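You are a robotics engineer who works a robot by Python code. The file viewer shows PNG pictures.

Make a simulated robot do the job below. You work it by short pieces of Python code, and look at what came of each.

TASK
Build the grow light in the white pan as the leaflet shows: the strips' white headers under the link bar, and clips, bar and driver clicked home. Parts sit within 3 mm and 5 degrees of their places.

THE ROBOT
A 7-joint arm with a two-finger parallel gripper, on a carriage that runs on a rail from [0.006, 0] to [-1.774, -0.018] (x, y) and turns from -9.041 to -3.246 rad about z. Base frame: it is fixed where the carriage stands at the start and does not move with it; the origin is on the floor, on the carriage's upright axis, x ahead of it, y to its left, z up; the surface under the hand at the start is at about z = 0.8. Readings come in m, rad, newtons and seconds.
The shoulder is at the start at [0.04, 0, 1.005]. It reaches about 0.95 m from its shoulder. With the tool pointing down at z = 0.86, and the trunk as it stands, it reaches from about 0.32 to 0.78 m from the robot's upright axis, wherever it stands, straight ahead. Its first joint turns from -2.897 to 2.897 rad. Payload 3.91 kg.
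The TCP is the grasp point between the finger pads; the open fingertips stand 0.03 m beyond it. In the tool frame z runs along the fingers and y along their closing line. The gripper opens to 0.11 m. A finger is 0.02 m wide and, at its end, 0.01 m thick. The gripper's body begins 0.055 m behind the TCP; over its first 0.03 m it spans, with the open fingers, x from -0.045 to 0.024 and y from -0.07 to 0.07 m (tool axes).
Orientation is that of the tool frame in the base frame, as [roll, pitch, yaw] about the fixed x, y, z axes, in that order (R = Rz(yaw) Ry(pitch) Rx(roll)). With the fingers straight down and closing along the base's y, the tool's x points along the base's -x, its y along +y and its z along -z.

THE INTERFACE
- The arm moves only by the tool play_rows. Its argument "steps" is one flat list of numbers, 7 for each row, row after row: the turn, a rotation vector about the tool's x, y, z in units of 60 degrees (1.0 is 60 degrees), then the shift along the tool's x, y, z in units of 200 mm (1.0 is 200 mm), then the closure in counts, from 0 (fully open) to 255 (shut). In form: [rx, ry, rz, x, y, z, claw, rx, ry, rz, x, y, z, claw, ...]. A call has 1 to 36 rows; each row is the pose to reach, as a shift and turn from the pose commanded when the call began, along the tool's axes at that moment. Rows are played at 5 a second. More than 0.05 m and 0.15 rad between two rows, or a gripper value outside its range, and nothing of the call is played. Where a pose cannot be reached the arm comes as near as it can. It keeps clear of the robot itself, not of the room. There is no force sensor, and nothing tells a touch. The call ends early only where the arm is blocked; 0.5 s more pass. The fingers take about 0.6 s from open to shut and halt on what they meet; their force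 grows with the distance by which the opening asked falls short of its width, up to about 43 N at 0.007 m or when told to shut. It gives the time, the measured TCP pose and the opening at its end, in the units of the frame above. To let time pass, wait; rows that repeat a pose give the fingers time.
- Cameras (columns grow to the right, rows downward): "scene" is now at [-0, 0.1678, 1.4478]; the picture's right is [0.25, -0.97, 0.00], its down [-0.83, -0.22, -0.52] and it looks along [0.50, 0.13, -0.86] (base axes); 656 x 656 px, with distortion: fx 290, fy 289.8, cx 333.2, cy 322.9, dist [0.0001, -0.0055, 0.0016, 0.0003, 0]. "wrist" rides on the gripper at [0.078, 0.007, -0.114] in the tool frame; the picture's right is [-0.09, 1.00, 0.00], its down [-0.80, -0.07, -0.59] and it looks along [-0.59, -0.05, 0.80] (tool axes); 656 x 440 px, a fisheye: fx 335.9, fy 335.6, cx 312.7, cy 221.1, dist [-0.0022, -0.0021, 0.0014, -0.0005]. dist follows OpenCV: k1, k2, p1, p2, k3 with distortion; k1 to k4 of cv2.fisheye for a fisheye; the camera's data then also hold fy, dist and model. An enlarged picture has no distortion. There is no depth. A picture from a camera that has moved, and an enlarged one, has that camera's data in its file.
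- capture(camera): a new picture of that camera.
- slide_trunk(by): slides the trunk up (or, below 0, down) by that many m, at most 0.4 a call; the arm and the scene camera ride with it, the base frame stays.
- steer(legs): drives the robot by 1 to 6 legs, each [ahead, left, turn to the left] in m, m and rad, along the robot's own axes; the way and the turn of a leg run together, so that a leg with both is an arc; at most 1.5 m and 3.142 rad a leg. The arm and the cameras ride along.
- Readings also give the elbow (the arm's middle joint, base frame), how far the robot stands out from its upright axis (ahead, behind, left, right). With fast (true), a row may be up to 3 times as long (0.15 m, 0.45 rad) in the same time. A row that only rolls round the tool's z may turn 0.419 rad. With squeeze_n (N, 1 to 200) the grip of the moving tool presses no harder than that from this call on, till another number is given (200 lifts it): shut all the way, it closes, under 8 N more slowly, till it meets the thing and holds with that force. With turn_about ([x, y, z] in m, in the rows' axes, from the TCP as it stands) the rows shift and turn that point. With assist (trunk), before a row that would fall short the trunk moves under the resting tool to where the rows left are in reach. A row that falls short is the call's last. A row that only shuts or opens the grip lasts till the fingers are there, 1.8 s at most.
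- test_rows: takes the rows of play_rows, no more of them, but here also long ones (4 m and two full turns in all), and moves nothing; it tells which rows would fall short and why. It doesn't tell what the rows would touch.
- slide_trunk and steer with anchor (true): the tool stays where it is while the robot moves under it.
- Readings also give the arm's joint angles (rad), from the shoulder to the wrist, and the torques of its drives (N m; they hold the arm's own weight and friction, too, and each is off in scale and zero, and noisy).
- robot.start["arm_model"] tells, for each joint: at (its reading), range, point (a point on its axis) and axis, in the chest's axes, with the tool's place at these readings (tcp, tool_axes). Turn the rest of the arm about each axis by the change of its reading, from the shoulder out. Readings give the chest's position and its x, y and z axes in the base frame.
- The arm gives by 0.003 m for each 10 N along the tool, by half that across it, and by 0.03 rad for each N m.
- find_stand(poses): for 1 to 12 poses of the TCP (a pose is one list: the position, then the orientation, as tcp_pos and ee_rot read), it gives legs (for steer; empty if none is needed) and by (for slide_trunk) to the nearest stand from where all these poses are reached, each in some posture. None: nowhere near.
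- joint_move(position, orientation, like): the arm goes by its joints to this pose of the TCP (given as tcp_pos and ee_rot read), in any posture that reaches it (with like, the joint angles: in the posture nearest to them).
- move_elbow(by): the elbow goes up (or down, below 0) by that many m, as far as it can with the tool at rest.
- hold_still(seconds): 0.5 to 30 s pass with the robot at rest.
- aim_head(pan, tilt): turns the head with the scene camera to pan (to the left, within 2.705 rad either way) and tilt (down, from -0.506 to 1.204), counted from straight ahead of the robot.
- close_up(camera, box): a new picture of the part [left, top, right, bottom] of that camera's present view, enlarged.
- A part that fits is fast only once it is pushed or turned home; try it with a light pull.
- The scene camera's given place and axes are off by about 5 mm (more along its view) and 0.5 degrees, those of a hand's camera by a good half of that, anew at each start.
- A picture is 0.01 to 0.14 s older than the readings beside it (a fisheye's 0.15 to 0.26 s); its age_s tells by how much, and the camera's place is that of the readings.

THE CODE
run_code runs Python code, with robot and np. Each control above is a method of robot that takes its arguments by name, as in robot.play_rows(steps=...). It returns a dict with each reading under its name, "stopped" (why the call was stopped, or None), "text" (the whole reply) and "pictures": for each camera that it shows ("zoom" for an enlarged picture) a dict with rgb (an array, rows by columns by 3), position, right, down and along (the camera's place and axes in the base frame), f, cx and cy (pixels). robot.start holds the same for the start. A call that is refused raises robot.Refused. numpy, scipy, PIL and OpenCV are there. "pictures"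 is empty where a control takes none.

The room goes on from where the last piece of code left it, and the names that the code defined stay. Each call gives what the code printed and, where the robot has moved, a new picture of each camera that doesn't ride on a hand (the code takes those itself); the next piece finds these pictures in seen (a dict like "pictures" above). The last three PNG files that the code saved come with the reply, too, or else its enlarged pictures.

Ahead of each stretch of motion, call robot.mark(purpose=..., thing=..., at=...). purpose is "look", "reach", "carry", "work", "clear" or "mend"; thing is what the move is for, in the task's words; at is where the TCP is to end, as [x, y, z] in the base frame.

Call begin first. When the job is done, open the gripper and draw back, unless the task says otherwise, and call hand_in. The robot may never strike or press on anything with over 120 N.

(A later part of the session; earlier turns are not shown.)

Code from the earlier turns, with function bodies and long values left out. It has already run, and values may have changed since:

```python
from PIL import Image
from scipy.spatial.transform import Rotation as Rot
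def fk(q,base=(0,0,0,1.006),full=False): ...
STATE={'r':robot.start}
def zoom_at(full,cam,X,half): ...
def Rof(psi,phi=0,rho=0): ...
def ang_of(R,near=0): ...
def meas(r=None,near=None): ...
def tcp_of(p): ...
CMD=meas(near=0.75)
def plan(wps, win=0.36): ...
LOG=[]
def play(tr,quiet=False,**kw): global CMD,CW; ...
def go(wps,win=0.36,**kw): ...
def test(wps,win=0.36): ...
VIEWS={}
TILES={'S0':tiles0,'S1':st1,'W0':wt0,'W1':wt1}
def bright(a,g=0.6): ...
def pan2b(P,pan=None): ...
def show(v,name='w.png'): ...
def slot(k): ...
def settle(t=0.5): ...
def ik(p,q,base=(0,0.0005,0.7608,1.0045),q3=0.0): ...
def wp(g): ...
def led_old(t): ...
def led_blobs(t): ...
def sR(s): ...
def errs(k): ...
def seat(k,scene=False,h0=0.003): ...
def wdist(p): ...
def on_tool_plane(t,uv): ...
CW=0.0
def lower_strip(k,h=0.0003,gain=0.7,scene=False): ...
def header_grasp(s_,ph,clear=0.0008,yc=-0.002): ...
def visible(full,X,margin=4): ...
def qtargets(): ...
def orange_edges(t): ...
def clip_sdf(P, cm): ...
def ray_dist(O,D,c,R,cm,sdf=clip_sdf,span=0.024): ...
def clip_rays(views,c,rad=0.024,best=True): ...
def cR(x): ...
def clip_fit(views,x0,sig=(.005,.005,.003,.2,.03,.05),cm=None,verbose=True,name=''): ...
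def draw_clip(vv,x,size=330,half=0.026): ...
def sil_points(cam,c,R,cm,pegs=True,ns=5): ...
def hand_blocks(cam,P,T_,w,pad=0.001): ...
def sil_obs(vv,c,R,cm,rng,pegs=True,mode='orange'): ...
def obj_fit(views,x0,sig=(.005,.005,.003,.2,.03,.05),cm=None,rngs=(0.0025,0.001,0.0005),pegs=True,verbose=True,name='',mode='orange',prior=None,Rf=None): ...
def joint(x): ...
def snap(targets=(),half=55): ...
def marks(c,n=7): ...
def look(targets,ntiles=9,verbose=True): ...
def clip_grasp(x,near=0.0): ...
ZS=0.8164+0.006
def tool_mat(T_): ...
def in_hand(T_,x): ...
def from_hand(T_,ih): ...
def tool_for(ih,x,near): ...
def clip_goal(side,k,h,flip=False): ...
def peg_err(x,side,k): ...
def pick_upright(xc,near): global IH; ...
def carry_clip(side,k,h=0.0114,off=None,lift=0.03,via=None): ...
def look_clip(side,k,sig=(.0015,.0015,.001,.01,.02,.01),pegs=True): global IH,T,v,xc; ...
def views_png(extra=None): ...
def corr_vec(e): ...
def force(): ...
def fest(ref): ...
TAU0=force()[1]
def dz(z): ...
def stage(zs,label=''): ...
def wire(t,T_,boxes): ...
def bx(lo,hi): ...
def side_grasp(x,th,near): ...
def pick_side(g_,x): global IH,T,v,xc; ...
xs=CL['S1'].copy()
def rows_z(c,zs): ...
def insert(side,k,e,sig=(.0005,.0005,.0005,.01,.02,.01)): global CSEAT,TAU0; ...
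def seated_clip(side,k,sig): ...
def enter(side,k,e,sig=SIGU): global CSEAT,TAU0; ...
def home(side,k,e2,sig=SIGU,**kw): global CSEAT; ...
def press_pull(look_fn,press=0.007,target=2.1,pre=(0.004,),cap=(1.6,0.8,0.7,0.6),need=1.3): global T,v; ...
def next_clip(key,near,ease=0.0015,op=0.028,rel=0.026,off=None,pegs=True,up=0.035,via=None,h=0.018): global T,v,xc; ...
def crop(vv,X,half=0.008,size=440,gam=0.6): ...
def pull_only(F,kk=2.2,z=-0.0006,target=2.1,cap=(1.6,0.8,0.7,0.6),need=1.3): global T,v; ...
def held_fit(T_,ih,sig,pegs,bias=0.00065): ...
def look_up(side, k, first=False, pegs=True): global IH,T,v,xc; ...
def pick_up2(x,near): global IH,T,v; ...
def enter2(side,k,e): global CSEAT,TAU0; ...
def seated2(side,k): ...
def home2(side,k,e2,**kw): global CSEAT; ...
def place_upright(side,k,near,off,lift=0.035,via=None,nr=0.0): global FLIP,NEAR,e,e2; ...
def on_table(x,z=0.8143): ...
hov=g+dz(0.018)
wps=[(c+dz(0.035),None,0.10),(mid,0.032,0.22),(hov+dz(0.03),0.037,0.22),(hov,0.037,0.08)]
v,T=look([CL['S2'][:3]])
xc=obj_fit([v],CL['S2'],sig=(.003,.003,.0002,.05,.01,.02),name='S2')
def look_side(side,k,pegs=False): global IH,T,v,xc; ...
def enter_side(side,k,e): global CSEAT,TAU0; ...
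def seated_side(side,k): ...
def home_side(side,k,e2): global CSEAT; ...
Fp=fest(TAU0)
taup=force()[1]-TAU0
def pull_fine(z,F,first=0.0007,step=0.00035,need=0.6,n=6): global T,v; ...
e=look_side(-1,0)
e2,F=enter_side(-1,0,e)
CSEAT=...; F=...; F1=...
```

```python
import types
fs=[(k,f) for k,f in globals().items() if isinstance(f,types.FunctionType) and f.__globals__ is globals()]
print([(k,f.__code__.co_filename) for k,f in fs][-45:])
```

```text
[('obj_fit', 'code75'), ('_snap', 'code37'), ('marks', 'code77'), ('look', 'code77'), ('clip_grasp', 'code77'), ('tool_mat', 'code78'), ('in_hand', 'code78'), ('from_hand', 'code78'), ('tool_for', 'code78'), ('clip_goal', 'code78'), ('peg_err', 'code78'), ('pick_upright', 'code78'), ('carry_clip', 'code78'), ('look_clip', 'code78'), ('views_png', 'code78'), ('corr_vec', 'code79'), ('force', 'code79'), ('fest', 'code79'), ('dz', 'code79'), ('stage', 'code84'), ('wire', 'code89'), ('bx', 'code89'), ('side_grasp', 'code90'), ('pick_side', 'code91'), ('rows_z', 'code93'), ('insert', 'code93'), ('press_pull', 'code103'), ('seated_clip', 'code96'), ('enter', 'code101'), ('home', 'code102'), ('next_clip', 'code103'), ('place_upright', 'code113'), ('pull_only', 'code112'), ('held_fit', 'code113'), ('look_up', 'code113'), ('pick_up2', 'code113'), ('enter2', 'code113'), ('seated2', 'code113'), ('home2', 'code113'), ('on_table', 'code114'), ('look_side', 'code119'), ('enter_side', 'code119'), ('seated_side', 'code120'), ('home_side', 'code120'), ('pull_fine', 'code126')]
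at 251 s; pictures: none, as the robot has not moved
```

```python
print({k:STATE['r'][k] for k in STATE['r'] if k not in('pictures','text')})
zr=T[2]
robot.mark(purpose='work',thing='clip',at=list(tcp_of(CMD+dz(0.0006))))
try:
    r=robot.slide_trunk(by=0.0006);STATE['r']=r;print(r['text'])
    CMD=CMD+dz(0.0006);F1=fest(TAU0);settle();F=(F1+fest(TAU0))/2
    v,T=look([CMD[:3]],ntiles=6);print('force',F,'rise %.2f'%((T[2]-zr)*1000),(T[:2]*1000).round(2));show(v)
except robot.Refused as ex: print('refused',ex)
```

```text
{'stopped': None, 't': 250.8, 'tcp_pos': [0.5731, 0.3057, 0.8408], 'ee_rot': [-3.138, -1.044, -1.571], 'grip_width': 0.03, 'joint angles': [-0.059, 1.285, -0.325, 0.803, -0.492, 1.745, -0.873], 'joint torques': [-0.82, -26.37, -3.38, -6.62, -0.71, 0.58, 0.01], 'elbow': [0.2932, 0.2938, 1.0801], 'trunk travel left (down, up)': [-0.45, 0.14], 'robot x, y, heading': [0.0029, -0.0013, 0.759], 'stands out': [0.808, 1.531, 1.439, 0.233], 'chest position': [0.0002, 0.0007, 1.0058], 'chest axes': [[0.7243, 0.6895, 0.0], [-0.6895, 0.7243, 0.0], [0.0, 0.0, 1.0]], 'head pan, tilt': [0.257, 1.028]}
t: 251.3
tcp_pos: [0.5731, 0.3057, 0.8408]
ee_rot: [-3.14, -1.042, -1.571]
grip_width: 0.03
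joint angles: [-0.059, 1.283, -0.325, 0.806, -0.49, 1.744, -0.873]
joint torques: [-0.62, -28.31, -3.61, -7.09, -1.13, 0.93, 0.02]
elbow: [0.2932, 0.2938, 1.0801]
trunk travel left (down, up): [-0.451, 0.139]
robot x, y, heading: [0.0029, -0.0013, 0.759]
stands out: [0.808, 1.531, 1.439, 0.233]
chest position: [0.0003, 0.0007, 1.0057]
chest axes: [[0.7243, 0.6895, -0.0001], [-0.6895, 0.7243, 0.0001], [0.0001, 0.0001, 1.0]]
head pan, tilt: [0.257, 1.028]
W116 edges 16 pts 34 res mm 0.030 tool [0.5728, 0.2801, 0.8274, 1.5761, -1.0403, -0.0024] -cmd [ 0.9  1.4  2.  -2.2  6.4 -2.4] d-d0 [ 0.1 -3.2 -0.4  1.6 -0.6 -0.8]
force [0.1  0.05 3.1 ] rise -0.00 [572.81 280.11]
at 252 s; pictures: scene, w.png
```

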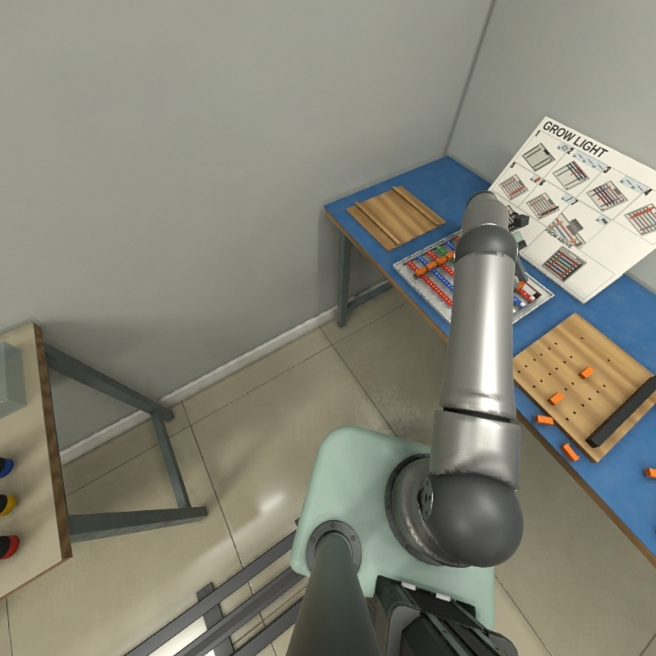

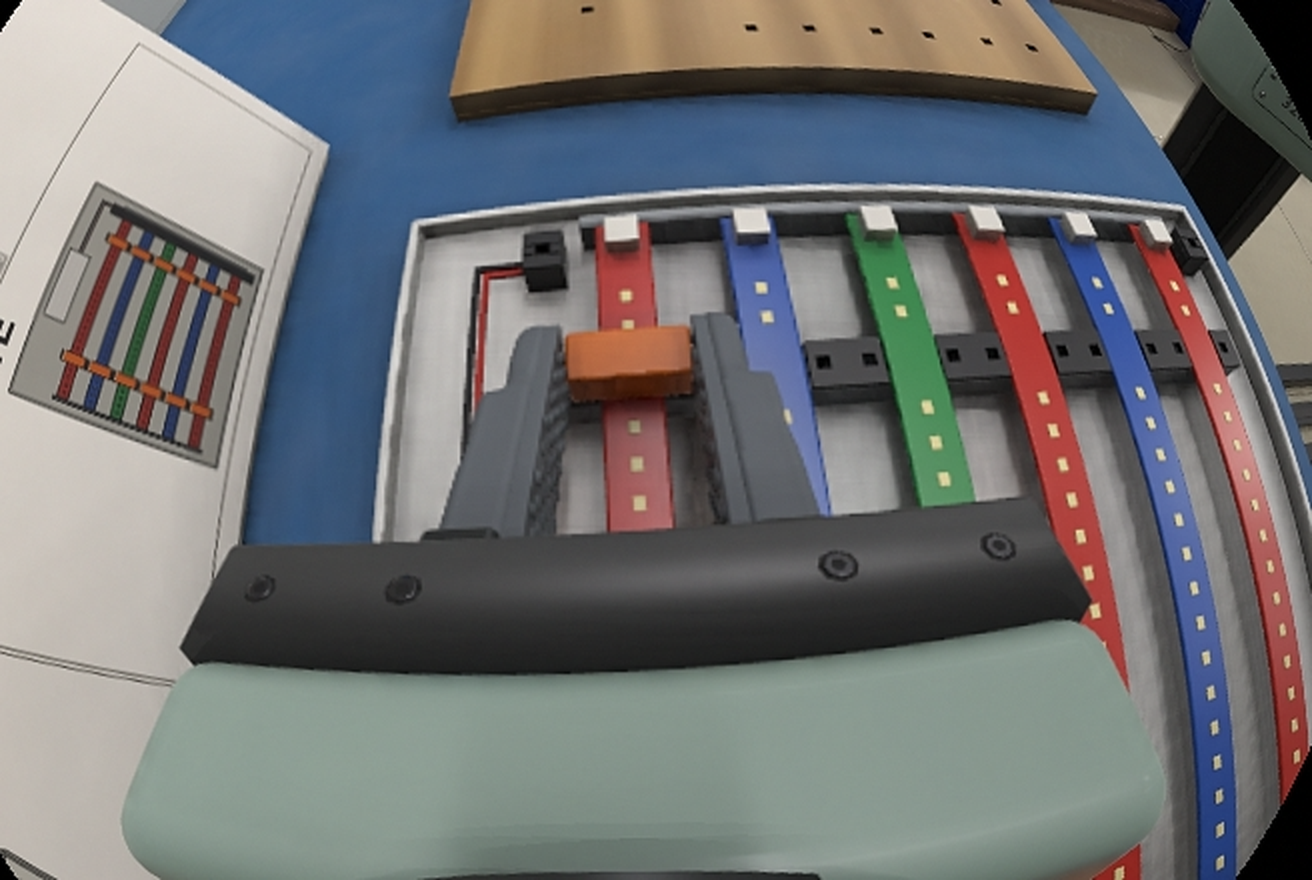

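```python
B2=(0,0.0005,0.7608,1.1435)
q=np.array(STATE['r']['joint angles'])
x3=np.array([0.3336,-0.0557,0.807,1.447,0,-np.pi/2])
for th in (25,30,35,40,45):
    g3=side_grasp(x3,np.radians(th),0.0);qq,er=ik(g3,np.array([1.1,0.3,0,2.4,0,0,0.]),base=B2);qq0,er0=ik(g3,np.array([1.1,0.3,0,2.4,0,0,0.]))
    ih=in_hand(g3,x3);Tg=[tool_for(ih,clip_goal(-1,5,0,fl),-1.57) for fl in (False,True)];Tg=min(Tg,key=lambda t:abs(t[3]+1.57))
    qp,ep=ik(Tg,qq,base=B2)
    print(th,g3.round(3),qq.round(2),round(er,1),'low trunk err',round(er0,1),'| place',Tg.round(3),qp.round(2),round(ep,1))
for p in ([0.60,-0.16,0.815,1.57,0,0],[0.617,0.373,0.825,1.57,0,0],[0.617,0.373,0.825,-1.57,0,0],[0.535,0.281,0.82,0,0,0],[0.339,0.0135,0.812,-0.75,0,0],[0.44,-0.17,0.812,-0.8,0,0]):
    qq,er=ik(np.array(p),np.array([0.3,0.6,0,1.6,0,0.8,0.]),base=B2);print(p,qq.round(2),round(er,1))
g3=side_grasp(x3,np.radians(30),0.0)
def pose_of(p): return list(tcp_of(p))+list(Rot.from_matrix(Rof(*p[3:6])).as_euler('xyz'))
for th in (30,35,45):
    g3=side_grasp(x3,np.radians(th),0.0)
    print(th,robot.find_stand(poses=[pose_of(g3),pose_of(g3+dz(0.05))])['text'])
```

```text
25 [ 0.329 -0.055  0.806 -0.124  0.436  0.   ] [ 1.01  0.86 -0.09  2.57 -0.23 -0.68  0.04] 33.5 low trunk err 57.8 | place [ 0.383  0.28   0.827 -1.559 -1.134  0.   ] [ 0.65  1.08  0.    2.15  1.71  1.15 -0.1 ] 0.0
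30 [ 0.329 -0.055  0.807 -0.124  0.524  0.   ] [ 1.43  0.95  0.28  2.57  0.01 -0.79 -0.45] 44.0 low trunk err 73.5 | place [ 0.383  0.279  0.827 -1.559 -1.047  0.   ] [ 0.63  1.03  0.    2.18  1.73  1.06 -0.08] 0.0
35 [ 0.33  -0.055  0.808 -0.124  0.611  0.   ] [ 1.77  1.14  0.51  2.57  0.07 -0.94 -0.82] 52.0 low trunk err 88.7 | place [ 0.383  0.278  0.826 -1.559 -0.96   0.   ] [ 0.6   0.98  0.    2.2   1.75  0.97 -0.05] 0.0
40 [ 0.33  -0.055  0.809 -0.124  0.698  0.   ] [ 2.04  1.37  0.63  2.57 -0.   -1.06 -1.12] 56.5 low trunk err 103.1 | place [ 0.383  0.278  0.826 -1.559 -0.873 -0.   ] [ 1.4   1.32  0.88  2.21  2.86 -0.01 -1.53] 0.0
45 [ 0.331 -0.055  0.809 -0.124  0.785  0.   ] [ 2.26  1.57  0.65  2.57 -0.16 -1.11 -1.35] 56.8 low trunk err 116.3 | place [ 0.383  0.277  0.825 -1.559 -0.785  0.   ] [ 1.13  1.07  0.64  2.22 -1.47 -0.24  3.  ] 0.0
[0.6, -0.16, 0.815, 1.57, 0, 0] [ 1.08  1.03  0.    1.43  0.    0.68 -1.89] 0.0
[0.617, 0.373, 0.825, 1.57, 0, 0] [ 0.23  1.21  0.    0.99  0.    0.94 -1.04] 0.0
[0.617, 0.373, 0.825, -1.57, 0, 0] [ 0.23  1.21 -0.    0.99  0.    0.94  2.1 ] 0.0
[0.535, 0.281, 0.82, 0, 0, 0] [ 0.3   0.96 -0.    1.59  0.    0.6   0.46] 0.0
[0.339, 0.0135, 0.812, -0.75, 0, 0] [ 0.81  0.71  0.    2.44  0.   -0.01  0.7 ] 0.0
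[0.44, -0.17, 0.812, -0.8, 0, 0] [ 1.21  0.82 -0.    1.99 -0.    0.33  0.35] 0.0
30 legs: [[-0.0675, 0.0629, 0.0]]
by: 0.0
35 legs: [[-0.0885, 0.0825, 0.0]]
by: 0.0
45 legs: [[-0.1076, 0.1003, 0.0]]
by: 0.0
at 252 s; pictures: scene
```

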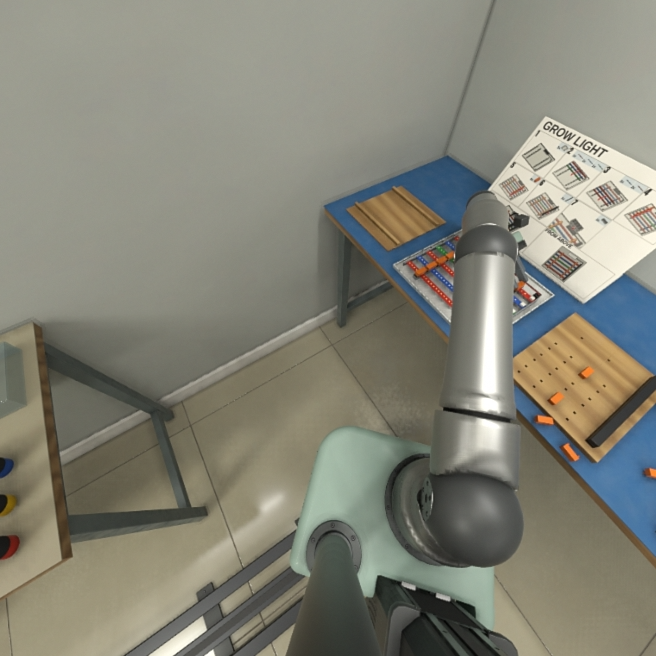

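```python
for c_,m_,r_ in LOG[-24:]:
    print((c_[:3]*1000).round(2),(c_[3:]*1000).round(1),'|',((m_-c_)*1000).round(1),r_['joint angles'],r_['joint torques'][1],r_['chest position'][2])
```

```text
[667.09  36.05 825.39] [2541.2  523.6    0. ] | [ 1.3 -1.   1.6  1.   1.4 -4. ] [0.908, 1.326, 0.309, 0.452, -0.009, 1.82, -2.545] -28.17 1.0048
[665.13  35.17 805.6 ] [2540.8  523.1    2.6] | [ 0.9 -2.2  1.4 -0.4  1.9 -1.2] [0.911, 1.337, 0.304, 0.487, -0.014, 1.778, -2.552] -27.77 1.0048
[572.21 279.42 838.1 ] [ 1581.8 -1046.7    -0. ] | [-0.1  0.5  0.9 -2.4  1.7 -2.8] [-0.065, 1.264, -0.332, 0.812, -0.496, 1.752, -0.887] -27.1 1.0048
[571.56 279.2  831.54] [ 1582.6 -1046.7    -0. ] | [ 1.3  0.3  1.8 -6.9  2.7 -1.8] [-0.065, 1.269, -0.33, 0.817, -0.492, 1.745, -0.878] -26.41 1.0048
[571.9  279.08 827.69] [ 1582.6 -1046.7    -0. ] | [ 0.2  0.2  0.8 -2.2  0.7 -2.8] [-0.065, 1.276, -0.328, 0.813, -0.492, 1.742, -0.874] -26.62 1.0048
[571.9  279.08 817.19] [ 1582.6 -1046.7    -0. ] | [ 0.8  1.   9.8 -5.  -8.3 -2.3] [-0.061, 1.297, -0.33, 0.787, -0.494, 1.756, -0.878] -19.4 1.0041
[571.9  279.08 823.59] [ 1582.6 -1046.7    -0. ] | [ 0.8  1.   3.4 -5.7 -0.3 -0.8] [-0.061, 1.286, -0.328, 0.803, -0.492, 1.745, -0.876] -24.84 1.0053
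[571.9  279.08 825.19] [ 1582.6 -1046.7    -0. ] | [ 0.9  1.   1.9 -0.9  0.7 -1.8] [-0.063, 1.283, -0.328, 0.808, -0.49, 1.742, -0.876] -27.95 1.0053
[571.9  279.08 825.82] [ 1582.6 -1046.7    -0. ] | [-0.6  0.1  2.4 -4.2  2.7 -2.8] [-0.065, 1.276, -0.328, 0.817, -0.492, 1.737, -0.873] -26.35 1.0054
[571.9  279.08 836.39] [ 1582.6 -1046.7    -0. ] | [ 0.9  0.4  1.6 -3.2  3.7 -2.8] [-0.065, 1.26, -0.33, 0.82, -0.496, 1.747, -0.883] -26.29 1.0054
[572.   279.47 831.05] [ 1583.7 -1046.7    -0. ] | [ 0.1 -0.1  0.9 -6.9  1.7 -1.3] [-0.065, 1.271, -0.328, 0.817, -0.494, 1.744, -0.878] -26.97 1.0054
[572.08 279.69 815.27] [ 1583.7 -1046.7    -0. ] | [ -0.1   0.3  11.7  -1.9 -11.3  -5.2] [-0.063, 1.295, -0.33, 0.794, -0.499, 1.751, -0.876] -15.32 1.0067
[572.08 279.69 824.17] [ 1583.7 -1046.7    -0. ] | [-0.   0.2  2.9 -3.6 -2.3 -0.3] [-0.063, 1.286, -0.328, 0.803, -0.494, 1.745, -0.878] -25.54 1.0043
[572.08 279.69 825.57] [ 1583.7 -1046.7    -0. ] | [ 0.6 -0.2  2.7  0.4  1.7 -0.3] [-0.063, 1.283, -0.326, 0.808, -0.494, 1.742, -0.88] -27.19 1.0044
[572.08 279.69 836.77] [ 1583.7 -1046.7    -0. ] | [ 0.4  0.9  0.4  0.3  2.7 -0.8] [-0.066, 1.264, -0.328, 0.813, -0.497, 1.749, -0.887] -27.06 1.0045
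[571.52 278.63 831.12] [ 1581.  -1046.7    -0. ] | [ 2.6  0.9  2.4  2.9  2.7 -0.8] [-0.063, 1.271, -0.328, 0.817, -0.497, 1.742, -0.881] -26.74 1.0045
[571.42 278.73 817.04] [ 1581.  -1046.7    -0. ] | [ 0.6  1.6  9.6  5.4 -7.3 -6.7] [-0.065, 1.29, -0.328, 0.805, -0.501, 1.742, -0.873] -15.75 1.0053
[571.42 278.73 823.54] [ 1581.  -1046.7    -0. ] | [ 0.6  1.4  3.2  5.2  2.7 -3.3] [-0.065, 1.278, -0.326, 0.82, -0.496, 1.731, -0.873] -24.89 1.0056
[571.42 278.73 824.24] [ 1581.  -1046.7    -0. ] | [ 0.6  1.4  2.5  3.4  1.7 -2.8] [-0.065, 1.281, -0.326, 0.815, -0.496, 1.735, -0.874] -25.02 1.0058
[571.42 278.73 824.8 ] [ 1581.  -1046.7    -0. ] | [ 0.6  1.4  1.8  3.4  1.7 -2.8] [-0.063, 1.281, -0.326, 0.813, -0.496, 1.737, -0.874] -24.77 1.0058
[571.42 278.73 825.36] [ 1581.  -1046.7    -0. ] | [ 0.8  0.9  1.7  4.5  1.7 -2.3] [-0.065, 1.274, -0.326, 0.824, -0.496, 1.731, -0.873] -25.92 1.0058
[571.42 278.73 836.74] [ 1581.  -1046.7    -0. ] | [ 0.8  1.3  1.4  2.1  2.7 -0.3] [-0.066, 1.257, -0.328, 0.829, -0.499, 1.742, -0.883] -27.1 1.0058
[572.19 278.73 830.87] [ 1578.4 -1046.7    -0. ] | [ 0.6  0.7  1.7 -3.4  1.7 -0.2] [-0.059, 1.279, -0.326, 0.798, -0.494, 1.756, -0.881] -26.39 1.0058
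[571.89 278.75 824.85] [ 1578.4 -1046.7    -0. ] | [ 1.3  1.   0.8 -4.5  0.7 -1.3] [-0.059, 1.286, -0.325, 0.801, -0.492, 1.747, -0.874] -26.62 1.0055
at 252 s; pictures: none, as the robot has not moved
```

```python
robot.mark(purpose='clear',thing='clip',at=list(tcp_of(CMD+dz(0.05))))
c=CMD+dz(-0.0008)
play([np.r_[c,CW],np.r_[c,0.042]],quiet=True)
a=CMD+dz(0.025);b=CMD+np.array([0,-0.02,0.06,-0.15,0.25,0])
go([(a,None,0.10),(b,0.040,0.2)])
r0=STATE['r'];m0=meas()
x3=np.array([0.3336,-0.0557,0.807,1.447,0,-np.pi/2]);g=side_grasp(x3,np.radians(30),0.0)
robot.mark(purpose='reach',thing='clip',at=list(tcp_of(g)))
r=robot.steer(legs=[[-0.0804,0.075,0.0]]);STATE['r']=r;print(r['text'])
m1=meas();print((m1-m0).round(4),np.array(r['chest position'])-r0['chest position'])
```

```text
t 254.0 rows 5 cmd [ 0.5719  0.2587  0.8846  1.4284 -0.7967 -0.    ] meas-cmd mm [-0.4  0.9  0.7] mrad [ 2.1  0.7 -1.8] grip 0.0407 q [0.024, 1.063, -0.278, 0.942, -0.356, 1.684, -0.841] tau [-0.72, -25.03, -2.95, -7.7, -0.69, 0.58, 0.01]
t: 255.4
tcp_pos: [0.4622, 0.2813, 0.9061]
ee_rot: [-3.138, -0.796, -1.708]
grip_width: 0.0407
joint angles: [0.024, 1.061, -0.278, 0.946, -0.356, 1.682, -0.841]
joint torques: [-0.56, -25.65, -2.91, -7.25, -0.61, 0.58, 0.05]
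elbow: [0.1833, 0.2543, 1.1582]
trunk travel left (down, up): [-0.45, 0.14]
robot x, y, heading: [-0.1135, -0.0001, 0.763]
stands out: [0.778, 1.445, 1.367, 0.31]
chest position: [-0.1111, -0.0013, 1.0056]
chest axes: [[0.722, 0.6919, 0.0001], [-0.6919, 0.722, 0.0], [-0.0001, 0.0, 1.0]]
head pan, tilt: [0.257, 1.028]
[-0.1122  0.0004 -0.0002  0.0057 -0.     -0.0007] [-0.1113 -0.002  -0.0002]
at 255 s; pictures: scene
```

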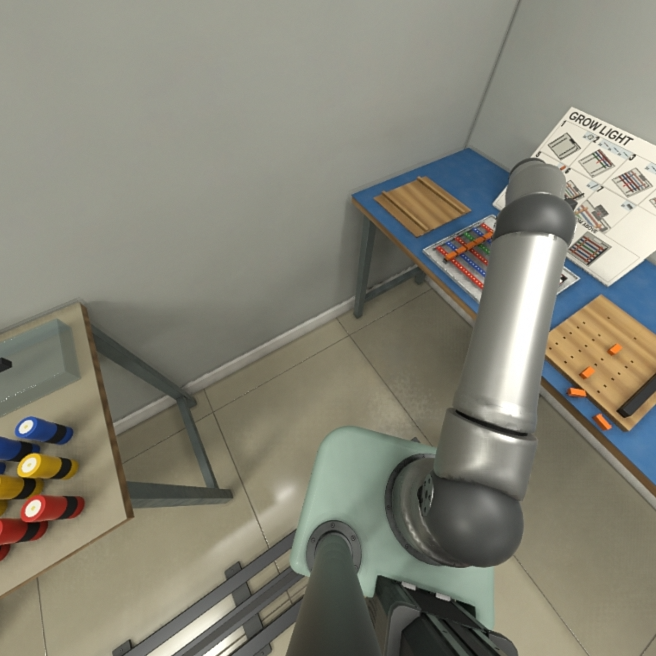

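```python
def resync(r0,r1):
    global CMD
    h0=np.arctan2(r0['chest axes'][0][1],r0['chest axes'][0][0]);h1=np.arctan2(r1['chest axes'][0][1],r1['chest axes'][0][0])
    p0=np.array(r0['chest position']);p1=np.array(r1['chest position']);Rz=Rot.from_euler('z',h1-h0).as_matrix()
    c=CMD.copy();c[:2]=(p1+Rz@(CMD[:3]-p0))[:2];c[3]+=h1-h0;CMD=c
resync(r0,r);print(CMD.round(4),((meas()-CMD)*1000).round(1))
v,T=look([pan2b([slot(0),-0.09,0.8224])])
xs=obj_fit([v],clip_goal(-1,0,0),sig=(.002,.002,.002,.02,.02,.02),pegs=False,name='R0');peg_err(xs,-1,0);xc=xs;views_png()
hov=g+dz(0.018)-np.array([0.001,0.001,0.0015,0,0,0])
wps=[(hov+dz(0.04),0.040,0.22),(hov,0.040,0.08)]
print(test(wps));print(test(wps+[(g-dz(0.003),None,0.05)]))
```

```text
[ 0.4597  0.2586  0.8846  1.4317 -0.7967 -0.    ] [-0.4  1.4  0.5  4.5  0.7 -2.5]
W117 edges 8 pts 24 res mm 0.036 tool [0.4581, 0.2602, 0.8867, 1.4363, -0.7952, -0.0024] -cmd [-1.7  1.6  2.   4.6  1.5 -2.4] d-d0 [-0.4 -2.6 -0.7  0.5 -0.9 -0.6]
R0 too few edges
Traceback (most recent call last):
  File "code135", line 8, in <module>
    xs=obj_fit([v],clip_goal(-1,0,0),sig=(.002,.002,.002,.02,.02,.02),pegs=False,name='R0');peg_err(xs,-1,0);xc=xs;views_png()
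                                                                                            ~~~~~~~^^^^^^^^^
  File "code78", line 12, in peg_err
    R=cR(x);P=np.array([x[:3]+R@[sx*0.0125,0,-0.0143] for sx in(-1,1)]);Q=b2pan(P);Q=Q[Q[:,0].argsort()]
  File "code72", line 57, in cR
    def cR(x): return Rot.from_euler('ZYX',x[3:6]).as_matrix()
                                           ~^^^^^
TypeError: 'NoneType' object is not subscriptable
at 255 s; pictures: 1825_zoom.png, 1826_zoom.png, 1827_zoom.png
```

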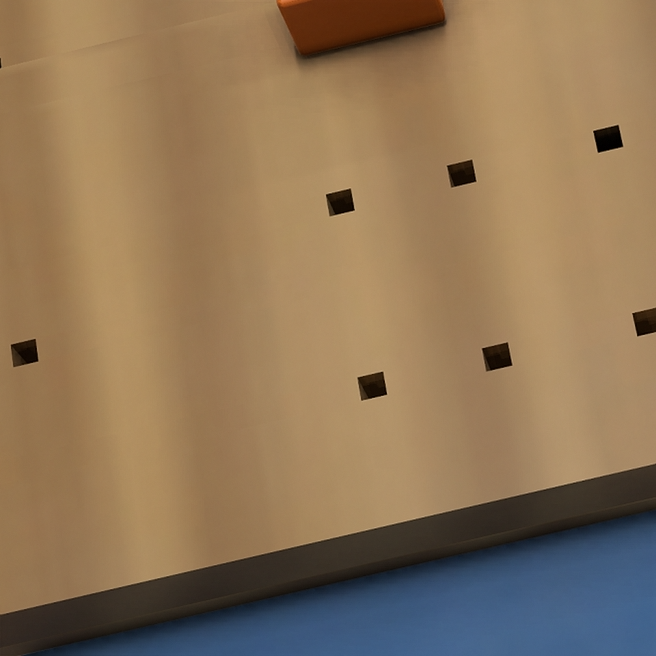

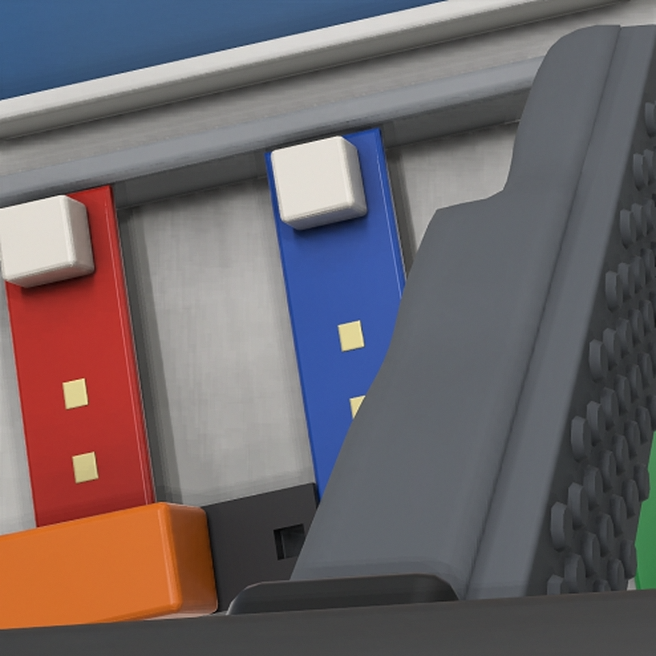

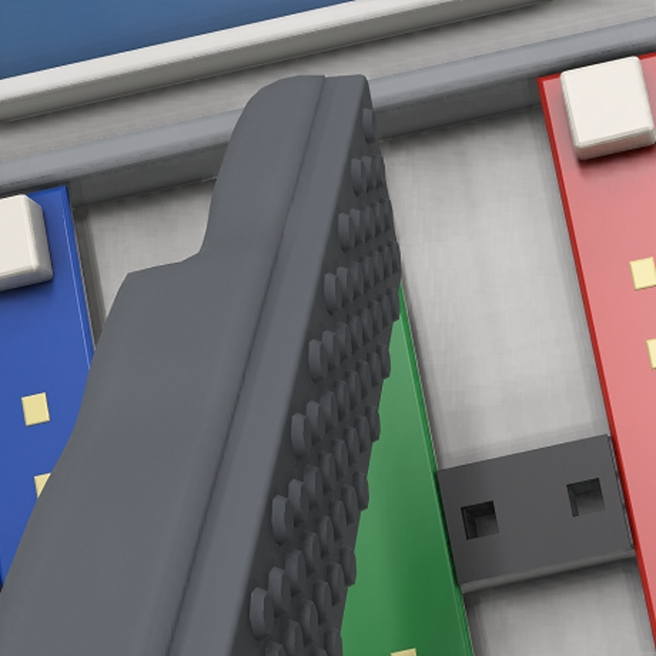

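```python
CMD=CMD+np.array([-0.002,0.0,0,0.002,0,0])
hov=g+dz(0.018)-np.array([0.001,0.001,0.0015,0,0,0])
wps=[(hov+dz(0.04),0.040,0.22),(hov,0.040,0.08)]
t1=test(wps+[(g-dz(0.003),None,0.05)]);print(t1);assert 'every row' in t1
go(wps);settle()
v,T=look([x3[:3]]);xc=obj_fit([v],x3,sig=(.003,.003,.0002,.05,.01,.02),name='S3')
print('T-CMD',((T-CMD)*1000).round(1));views_png()
```

```text
every row is in reach
t 260.0 rows 19 cmd [ 0.3283 -0.0562  0.8237 -0.1238  0.5236  0.    ] meas-cmd mm [-0.2  0.6  0.1] mrad [ 0.5 -1.6  0.5] grip 0.0407 q [1.682, 0.407, 0.757, 2.505, 0.798, -0.279, -0.986] tau [-1.06, -11.96, 1.46, -4.32, -0.14, -0.33, 0.05]
W118 edges 9 pts 2 res mm 0.068 tool [0.3284, -0.0549, 0.8233, -0.122, 0.5226, 0.0009] -cmd [ 0.2  1.2 -0.4  1.7 -1.   0.9] d-d0 [ 0.8 -1.2 -0.3 -0.2 -0.9 -1.3]
S3 [0.334, -0.0562, 0.807, 1.4387, 0.0008, -1.5527] n [30] inl 1.00 med 0.045 sd [0.2, 0.1, 0.1, 10.9, 7.3, 17.5]
T-CMD [ 0.2  1.2 -0.4  1.7 -1.   0.9]
at 261 s; pictures: scene, w.png, a.png
```

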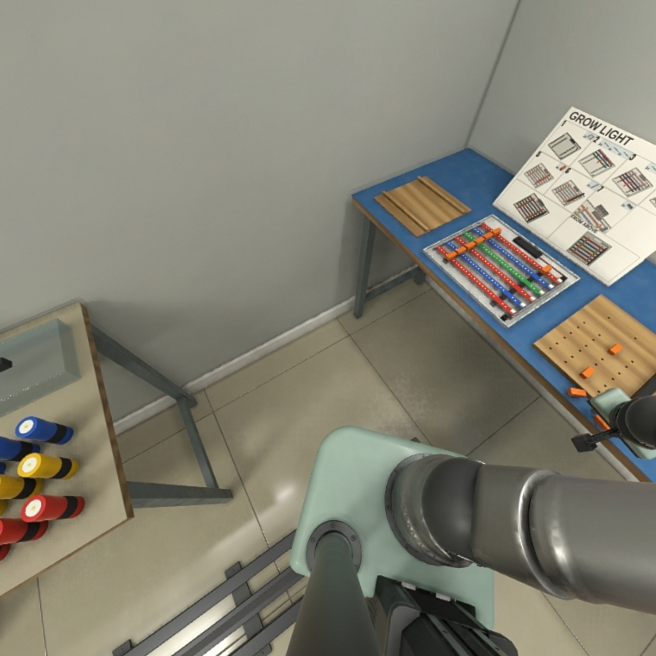

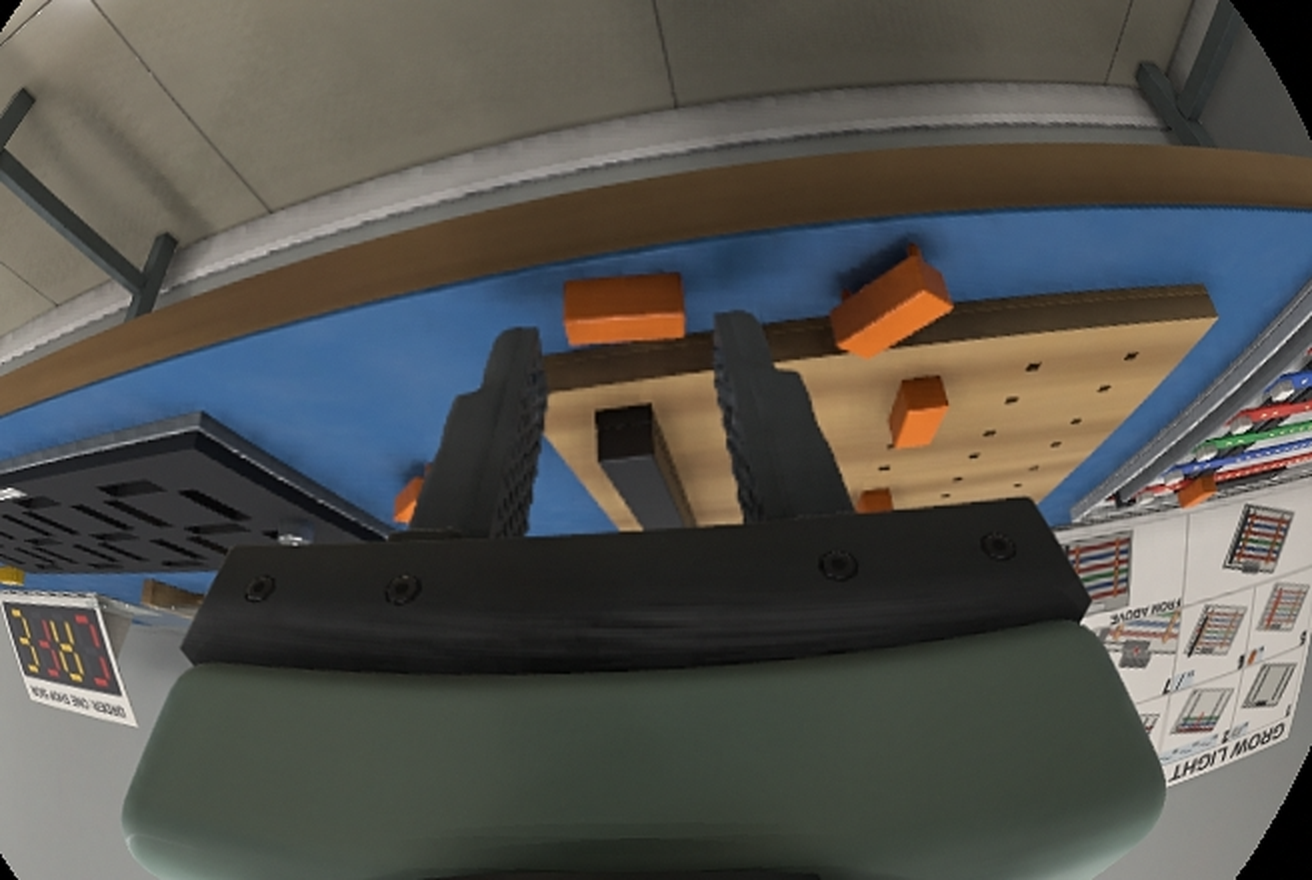

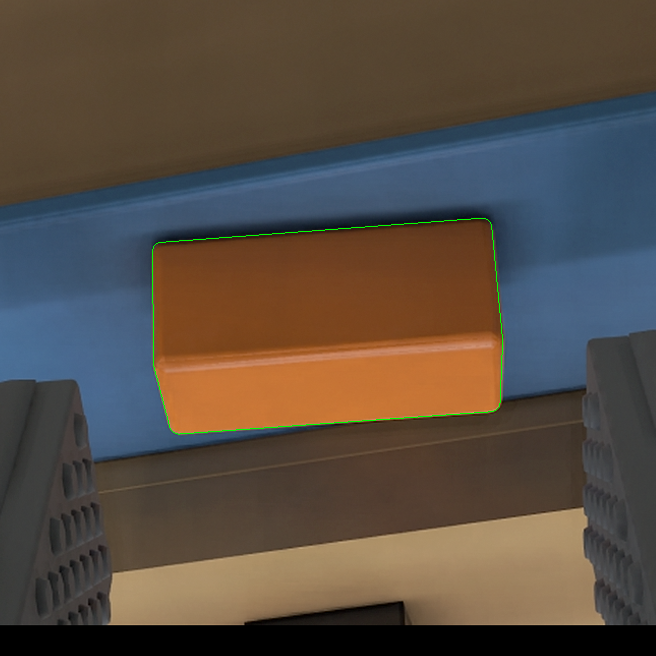

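```python
full=VIEWS[v]['full'];VS3=v
for X in [(0.385,-0.068,0.825)]: TILES[v].append(zoom_at(full,'wrist',np.array(X),55))
Image.fromarray(bright(TILES[v][-1]['rgb'],0.55)).save('b.png')
x=xc.copy();x[3]=1.444;x[4:]=[0,-np.pi/2]
g=side_grasp(x,np.radians(30),0.0);peg=np.array([np.cos(g[3]),np.sin(g[3]),0]);g[:3]+=-0.0005*peg+[0,0,0.0002]
ok=pick_side(g,x);print(ok);views_png()
x1=xc.copy();x1[3]=T[3]+np.pi/2;x1[4:]=[0,-np.pi/2]
IH=in_hand(T,x1);IH[0][1]=0;IHR=IH[1].copy();NEAR=-1.57
for FLIP in (False,True):
    Tg=tool_for(IH,clip_goal(-1,5,0,FLIP),NEAR);print(FLIP,Tg.round(4))
    if abs(Tg[3]+1.57)<0.3: break
B3=(-0.1125,-0.0007,0.7645,1.0045)
a=CMD+dz(0.05);b=Tg+dz(0.03)
print(test([(a,None,0.12),(b,None,0.22),(Tg,None,0.05)]))
q=np.array(STATE['r']['joint angles'])
for row in plan([(a,None,0.12),(b,None,0.22),(Tg,None,0.05)])[::2]:
    q,er=ik(row[:6],q,base=B3,q3=q[2]);P,R,pts,axs=fk(q,B3,True);print(row[:6].round(3),q.round(2),round(er,2),'elbow',pts[3].round(2),'wrist',pts[5].round(2))
```

```text
grip 0.0299
W119 edges 8 pts 1 res mm 0.055 tool [0.329, -0.0532, 0.8077, -0.1242, 0.5221, 0.0001] -cmd [-0.1  3.6 -0.2  2.5 -2.1  0.6] d-d0 [ 1.7 -0.1 -0.2 -0.6 -0.5 -2.1]
tool-goal [-0.2  2.4  0.2  2.6 -1.5  0.1]
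held [0.3349, -0.0563, 0.8072, 1.4465, -0.0011, -1.5736] n [18] inl 1.00 med 0.017 sd [0.4, 1.0, 0.2, 15.2, 8.6, 16.8]
[-5.21741608 -2.33682514  3.54548274]
True
False [ 0.3827  0.2787  0.8287 -1.559  -1.0487  0.    ]
every row is in reach
[ 0.329 -0.057  0.815 -0.127  0.524 -0.001] [ 1.69  0.45  0.76  2.5   0.77 -0.32 -0.97] 0.0 elbow [ 0.05 -0.11  1.34] wrist [ 0.21 -0.04  1.02]
[ 0.33  -0.051  0.853 -0.15   0.499 -0.001] [ 1.67  0.29  0.76  2.48  1.25 -0.18 -1.36] 0.0 elbow [ 0.02 -0.06  1.36] wrist [ 0.22 -0.03  1.06]
[ 0.336 -0.012  0.858 -0.318  0.314 -0.   ] [ 1.5   0.32  0.76  2.34  2.26 -0.4  -2.06] 0.0 elbow [ 0.04 -0.05  1.36] wrist [0.27 0.01 1.08]
[ 0.343  0.032  0.858 -0.508  0.106 -0.   ] [ 1.37  0.42  0.76  2.16  2.56 -0.66 -2.08] 0.0 elbow [ 0.08 -0.05  1.34] wrist [0.32 0.04 1.09]
[ 0.35   0.077  0.858 -0.697 -0.102 -0.   ] [ 1.3   0.53  0.76  2.01  2.76 -0.84 -2.02] 0.0 elbow [ 0.11 -0.06  1.32] wrist [0.37 0.06 1.09]
[ 0.357  0.121  0.858 -0.886 -0.31  -0.   ] [ 1.35  0.68  0.87  1.89  2.86 -0.95 -1.87] 0.0 elbow [ 0.15 -0.09  1.29] wrist [0.4  0.07 1.08]
[ 0.365  0.165  0.858 -1.075 -0.517 -0.   ] [ 1.44  0.87  1.05  1.84  2.86 -0.95 -1.65] 0.0 elbow [ 0.17 -0.14  1.24] wrist [0.42 0.06 1.06]
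[ 0.372  0.21   0.859 -1.264 -0.725 -0.   ] [ 1.51  1.04  1.18  1.86  2.86 -0.84 -1.48] 0.0 elbow [ 0.19 -0.17  1.18] wrist [0.42 0.06 1.03]
[ 0.379  0.254  0.859 -1.454 -0.933 -0.   ] [ 1.55  1.2   1.26  1.92  2.86 -0.62 -1.37] 0.0 elbow [ 0.2  -0.2   1.13] wrist [0.4  0.07 1.  ]
[ 0.383  0.279  0.85  -1.559 -1.049 -0.   ] [ 1.55  1.3   1.27  1.97  2.86 -0.45 -1.36] 0.0 elbow [ 0.2  -0.21  1.09] wrist [0.39 0.07 0.97]
[ 0.383  0.279  0.832 -1.559 -1.049  0.   ] [ 1.56  1.36  1.27  1.96  2.75 -0.45 -1.3 ] 0.0 elbow [ 0.2  -0.21  1.07] wrist [0.39 0.07 0.95]
at 263 s; pictures: scene, b.png, w.png, a.png
```

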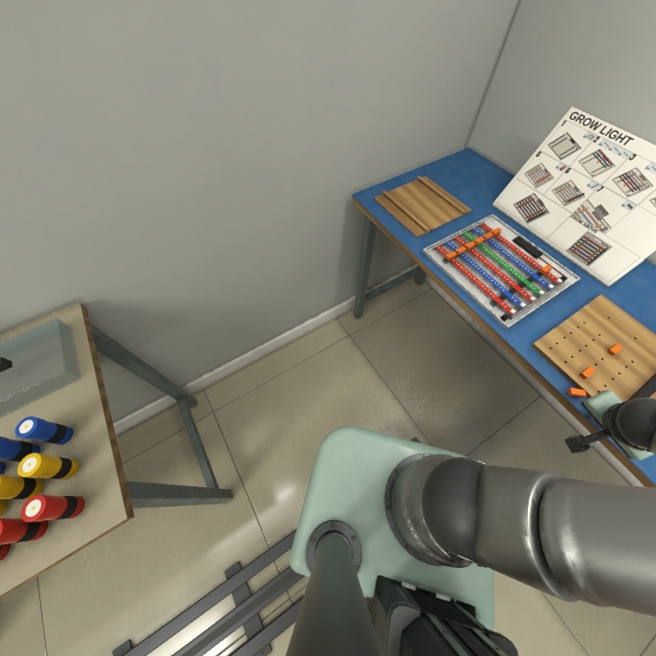

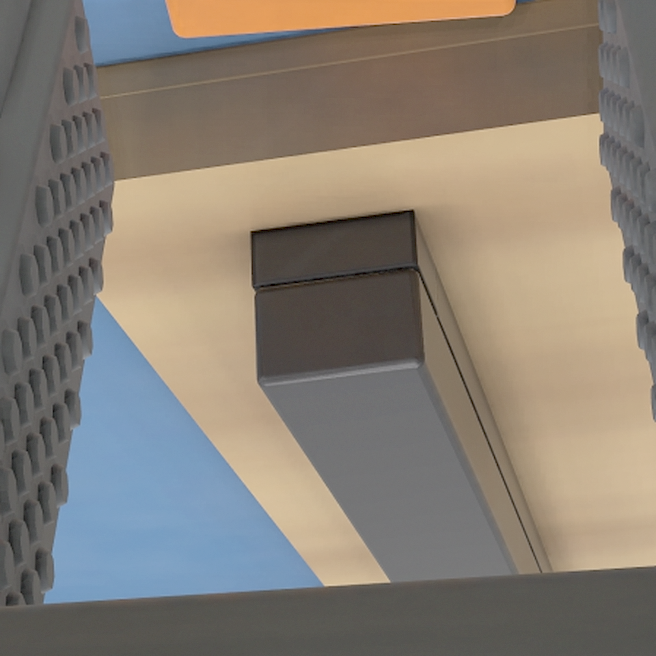

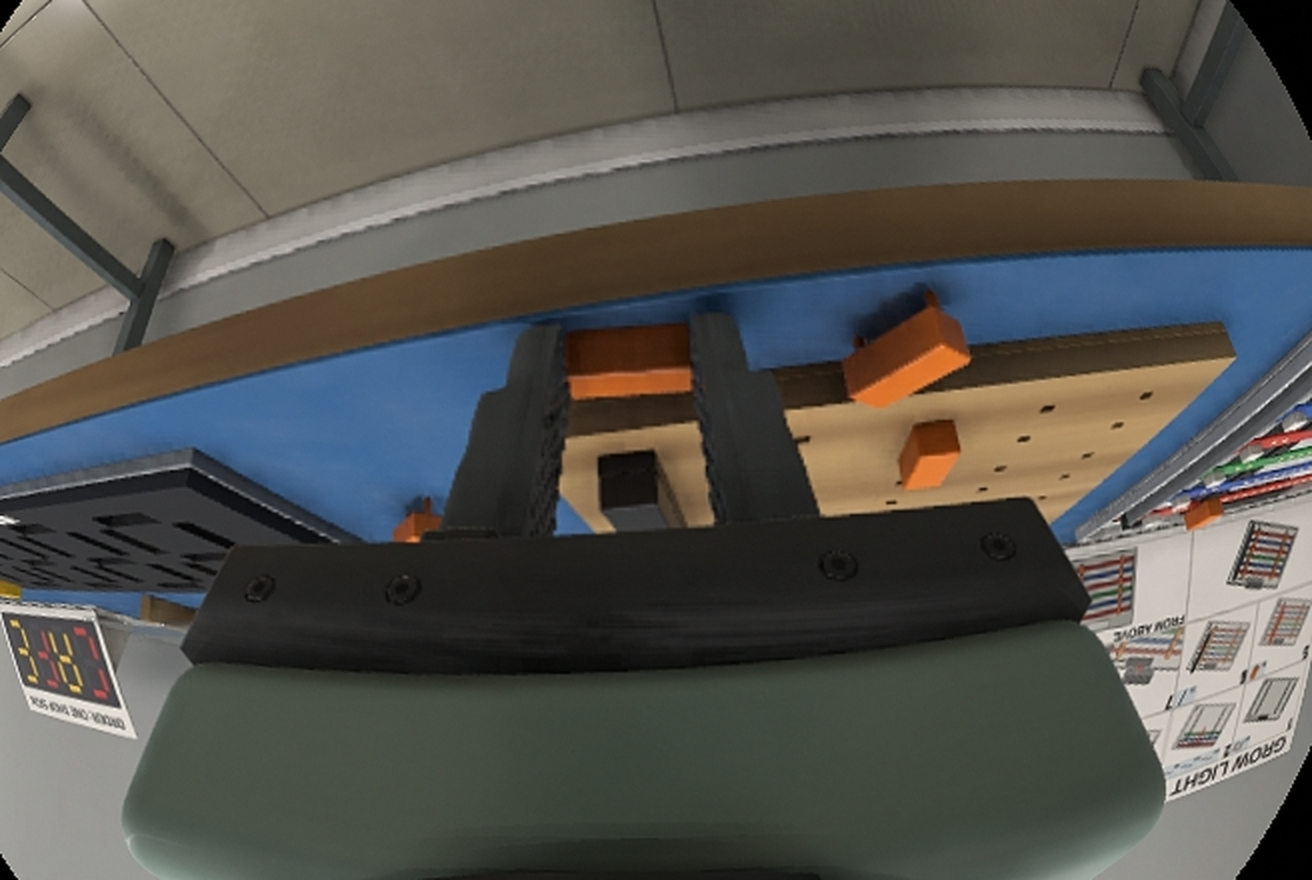

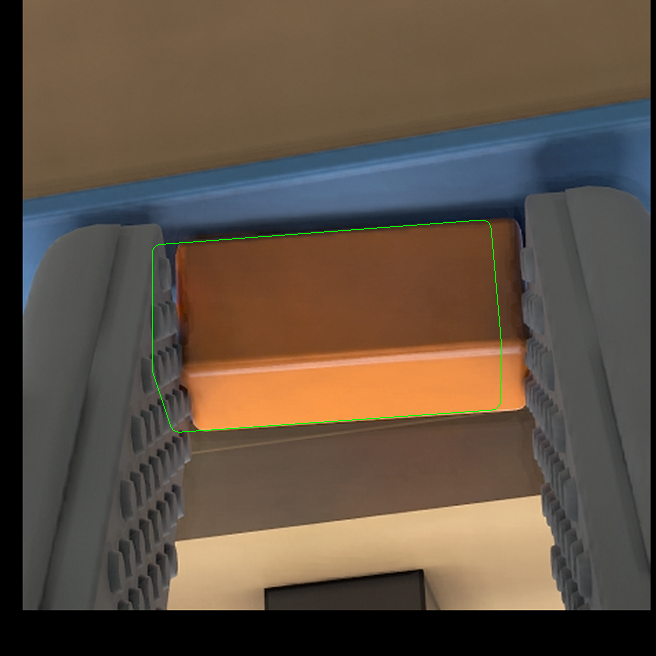

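```python
q=np.array(STATE['r']['joint angles']);print(q)
a=CMD+dz(0.05)
qa,er=ik(a,q,base=B3,q3=q[2]);print('lifted',qa.round(2))
off=np.array([0.0008,0.0018,0.002,0,0,0])
b=Tg-off+dz(0.045)
for q3 in (0.0,0.3,-0.3):
    qb,er=ik(b,np.array([0.5,0.8,q3,2.1,1.6,1.1,0.]),base=B3,q3=q3);print('goal',qb.round(2),er)
    out=[]
    for s_ in np.linspace(0,1,9):
        P,R=fk(qa+(qb-qa)*s_,B3);tip=P+0.03*R[:,2];box=min((P+R@[xx,yy,zz])[2] for xx in(-0.045,0.024) for yy in(-0.07,0.07) for zz in(-0.055,-0.085));cam=(P+R@[0.1,0,-0.114])[2]
        out.append(np.r_[tip,box,cam].round(3).tolist())
    print(np.array(out))
```

```text
[ 1.681  0.475  0.761  2.506  0.754 -0.342 -0.963]
lifted [ 1.7   0.27  0.76  2.49  1.04 -0.15 -1.19]
goal [ 0.67  0.65 -0.    1.98  1.37  1.08  0.59] 7.576310245894012e-12
[[ 0.329 -0.057  0.858  0.919  0.932]
 [ 0.346 -0.013  0.85   0.897  0.935]
 [ 0.36   0.032  0.845  0.883  0.947]
 [ 0.371  0.076  0.844  0.876  0.963]
 [ 0.379  0.119  0.846  0.862  0.982]
 [ 0.384  0.161  0.85   0.854  1.   ]
 [ 0.387  0.201  0.855  0.854  1.014]
 [ 0.386  0.24   0.863  0.862  1.025]
 [ 0.382  0.277  0.872  0.875  1.03 ]]
goal [0.91 0.67 0.3  1.98 1.24 0.93 0.64] 6.362671828380079e-13
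[[ 0.329 -0.057  0.858  0.919  0.932]
 [ 0.349 -0.013  0.853  0.9    0.936]
 [ 0.365  0.031  0.85   0.887  0.948]
 [ 0.376  0.075  0.85   0.881  0.965]
 [ 0.385  0.119  0.852  0.869  0.984]
 [ 0.389  0.161  0.856  0.861  1.003]
 [ 0.39   0.202  0.86   0.859  1.018]
 [ 0.388  0.241  0.866  0.864  1.028]
 [ 0.382  0.277  0.872  0.875  1.03 ]]
goal [ 0.42  0.67 -0.3   1.98  1.47  1.24  0.56] 3.416421096133647e-13
[[ 0.329 -0.057  0.858  0.919  0.932]
 [ 0.343 -0.011  0.846  0.893  0.934]
 [ 0.355  0.034  0.838  0.876  0.944]
 [ 0.365  0.078  0.835  0.866  0.959]
 [ 0.373  0.12   0.835  0.85   0.976]
 [ 0.379  0.161  0.839  0.844  0.992]
 [ 0.383  0.2    0.846  0.846  1.007]
 [ 0.384  0.238  0.857  0.857  1.019]
 [ 0.382  0.277  0.872  0.875  1.03 ]]
at 263 s; pictures: none, as the robot has not moved
```

```python
robot.mark(purpose='carry',thing='clip',at=list(tcp_of(Tg)))
go([(CMD+dz(0.062),None,0.13)])
b=Tg-np.array([-0.001,0.0018,0.002,0,0,0])+dz(0.055)
qb,er=ik(b,np.array([0.9,0.67,0.3,2.0,1.24,0.93,0.6]),base=B3,q3=0.3)
qa=np.array(STATE['r']['joint angles'])
zs=[(lambda P,R:(P+0.03*R[:,2])[2])(*fk(qa+(qb-qa)*s_,B3)) for s_ in np.linspace(0,1,9)];print(np.round(zs,3));assert min(zs)>0.857
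pp=pose_of(b)
r=robot.joint_move(position=[float(a_) for a_ in pp[:3]],orientation=[float(a_) for a_ in pp[3:]],like=[float(a_) for a_ in qb]);STATE['r']=r;CMD=b.copy()
print(r['t'],r['stopped'],r['joint angles'],((meas()-CMD)*1000).round(1))
assert np.abs((meas()-CMD)[:3]).max()<0.004
go([(b+dz(-0.0425),None,0.09)]);settle()
e=look_side(-1,5);views_png()
```

```text
t 263.9 rows 4 cmd [ 3.290e-01 -5.680e-02  8.699e-01 -1.266e-01  5.242e-01 -5.000e-04] meas-cmd mm [1.5 4.2 1.3] mrad [ 2.3 -2.2  2.8] grip 0.0299 q [1.429, 0.183, 0.476, 2.478, 1.016, -0.042, -1.119] tau [-1.09, -10.22, -0.04, -5.05, 0.03, -0.23, 0.01]
[0.872 0.865 0.86  0.859 0.86  0.863 0.868 0.874 0.882]
Traceback (most recent call last):
  File "code139", line 8, in <module>
    r=robot.joint_move(position=[float(a_) for a_ in pp[:3]],orientation=[float(a_) for a_ in pp[3:]],like=[float(a_) for a_ in qb]);STATE['r']=r;CMD=b.copy()
Refused: it found no way there; nothing moved
at 264 s; pictures: scene
```

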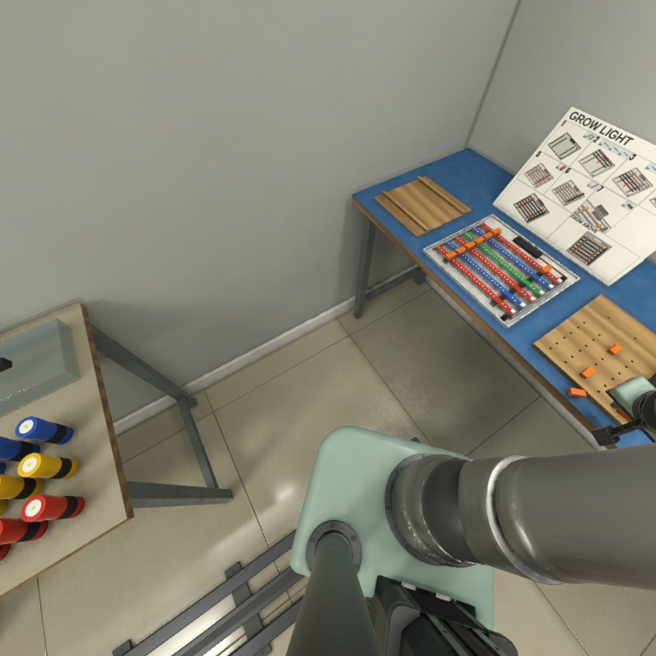

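```python
def fk_pose(q,near):
    P,R=fk(q,B3);return np.r_[P+0.03*R[:,2],ang_of(R,near)]
b=Tg-np.array([0.0008,0.0018,0.002,0,0,0])+dz(0.04)
ss=np.linspace(0,1,7);PP=np.array([fk_pose(qa+(qb-qa)*s_,-0.8) for s_ in ss])
PP=PP+(CMD-PP[0])[None]*(1-ss[:,None])+(b-PP[-1])[None]*ss[:,None];PP[:,2]=np.maximum(PP[:,2],0.866)
print(PP.round(3))
wps=[(p,None,0.22) for p in PP[1:]]+[(b+dz(-0.0275),None,0.07)]
t1=test(wps);print(t1);assert 'every row' in t1
go(wps);settle()
e=look_side(-1,5);views_png()
```

```text
[[ 3.290e-01 -5.700e-02  8.700e-01 -1.270e-01  5.240e-01 -1.000e-03]
 [ 3.530e-01  1.000e-03  8.660e-01 -3.130e-01  4.050e-01  3.010e-01]
 [ 3.700e-01  6.000e-02  8.660e-01 -5.800e-01  1.520e-01  5.230e-01]
 [ 3.810e-01  1.180e-01  8.660e-01 -9.310e-01 -2.180e-01  6.040e-01]
 [ 3.860e-01  1.750e-01  8.660e-01 -1.260e+00 -5.910e-01  5.140e-01]
 [ 3.860e-01  2.280e-01  8.660e-01 -1.468e+00 -8.670e-01  2.920e-01]
 [ 3.820e-01  2.770e-01  8.670e-01 -1.559e+00 -1.049e+00  0.000e+00]]
every row is in reach
t 268.8 rows 23 cmd [ 0.3819  0.2769  0.8392 -1.559  -1.0487  0.    ] meas-cmd mm [-0.3 -0.9  1.6] mrad [3.3 0.7 1.8] grip 0.0299 q [0.838, 0.733, 0.213, 1.97, 1.312, 0.949, 0.543] tau [-1.07, -19.35, 1.71, -4.86, 0.46, 0.75, 0.01]
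W120 edges 20 pts 109 res mm 0.035 tool [0.3822, 0.278, 0.842, -1.5568, -1.0471, 0.0014] -cmd [0.3 1.1 2.8 2.2 1.6 1.4] d-d0 [-0.3  1.8  0.2 -3.7  0.4  1.3]
  clip [0.3822, 0.2782, 0.8362, 0.0115, 0.0001, -0.0135] n [18] inl 0.94 med 0.025 sd [0.3, 0.3, 0.4, 4.1, 5.4, 17.9]
  fit in hand [-4.89 -0.    3.07] rot vs pick mrad [ -2. -12.   3.]
  T-CMD [0.3 1.1 2.8 2.2 1.6 1.4]
  pegs (u,v,height over holes) mm [[-0.52, -0.88, 5.25], [-0.52, -0.82, 5.28]] body over seat 13.57 tilt [-1. -2.]
at 269 s; pictures: scene, w.png, a.png
```

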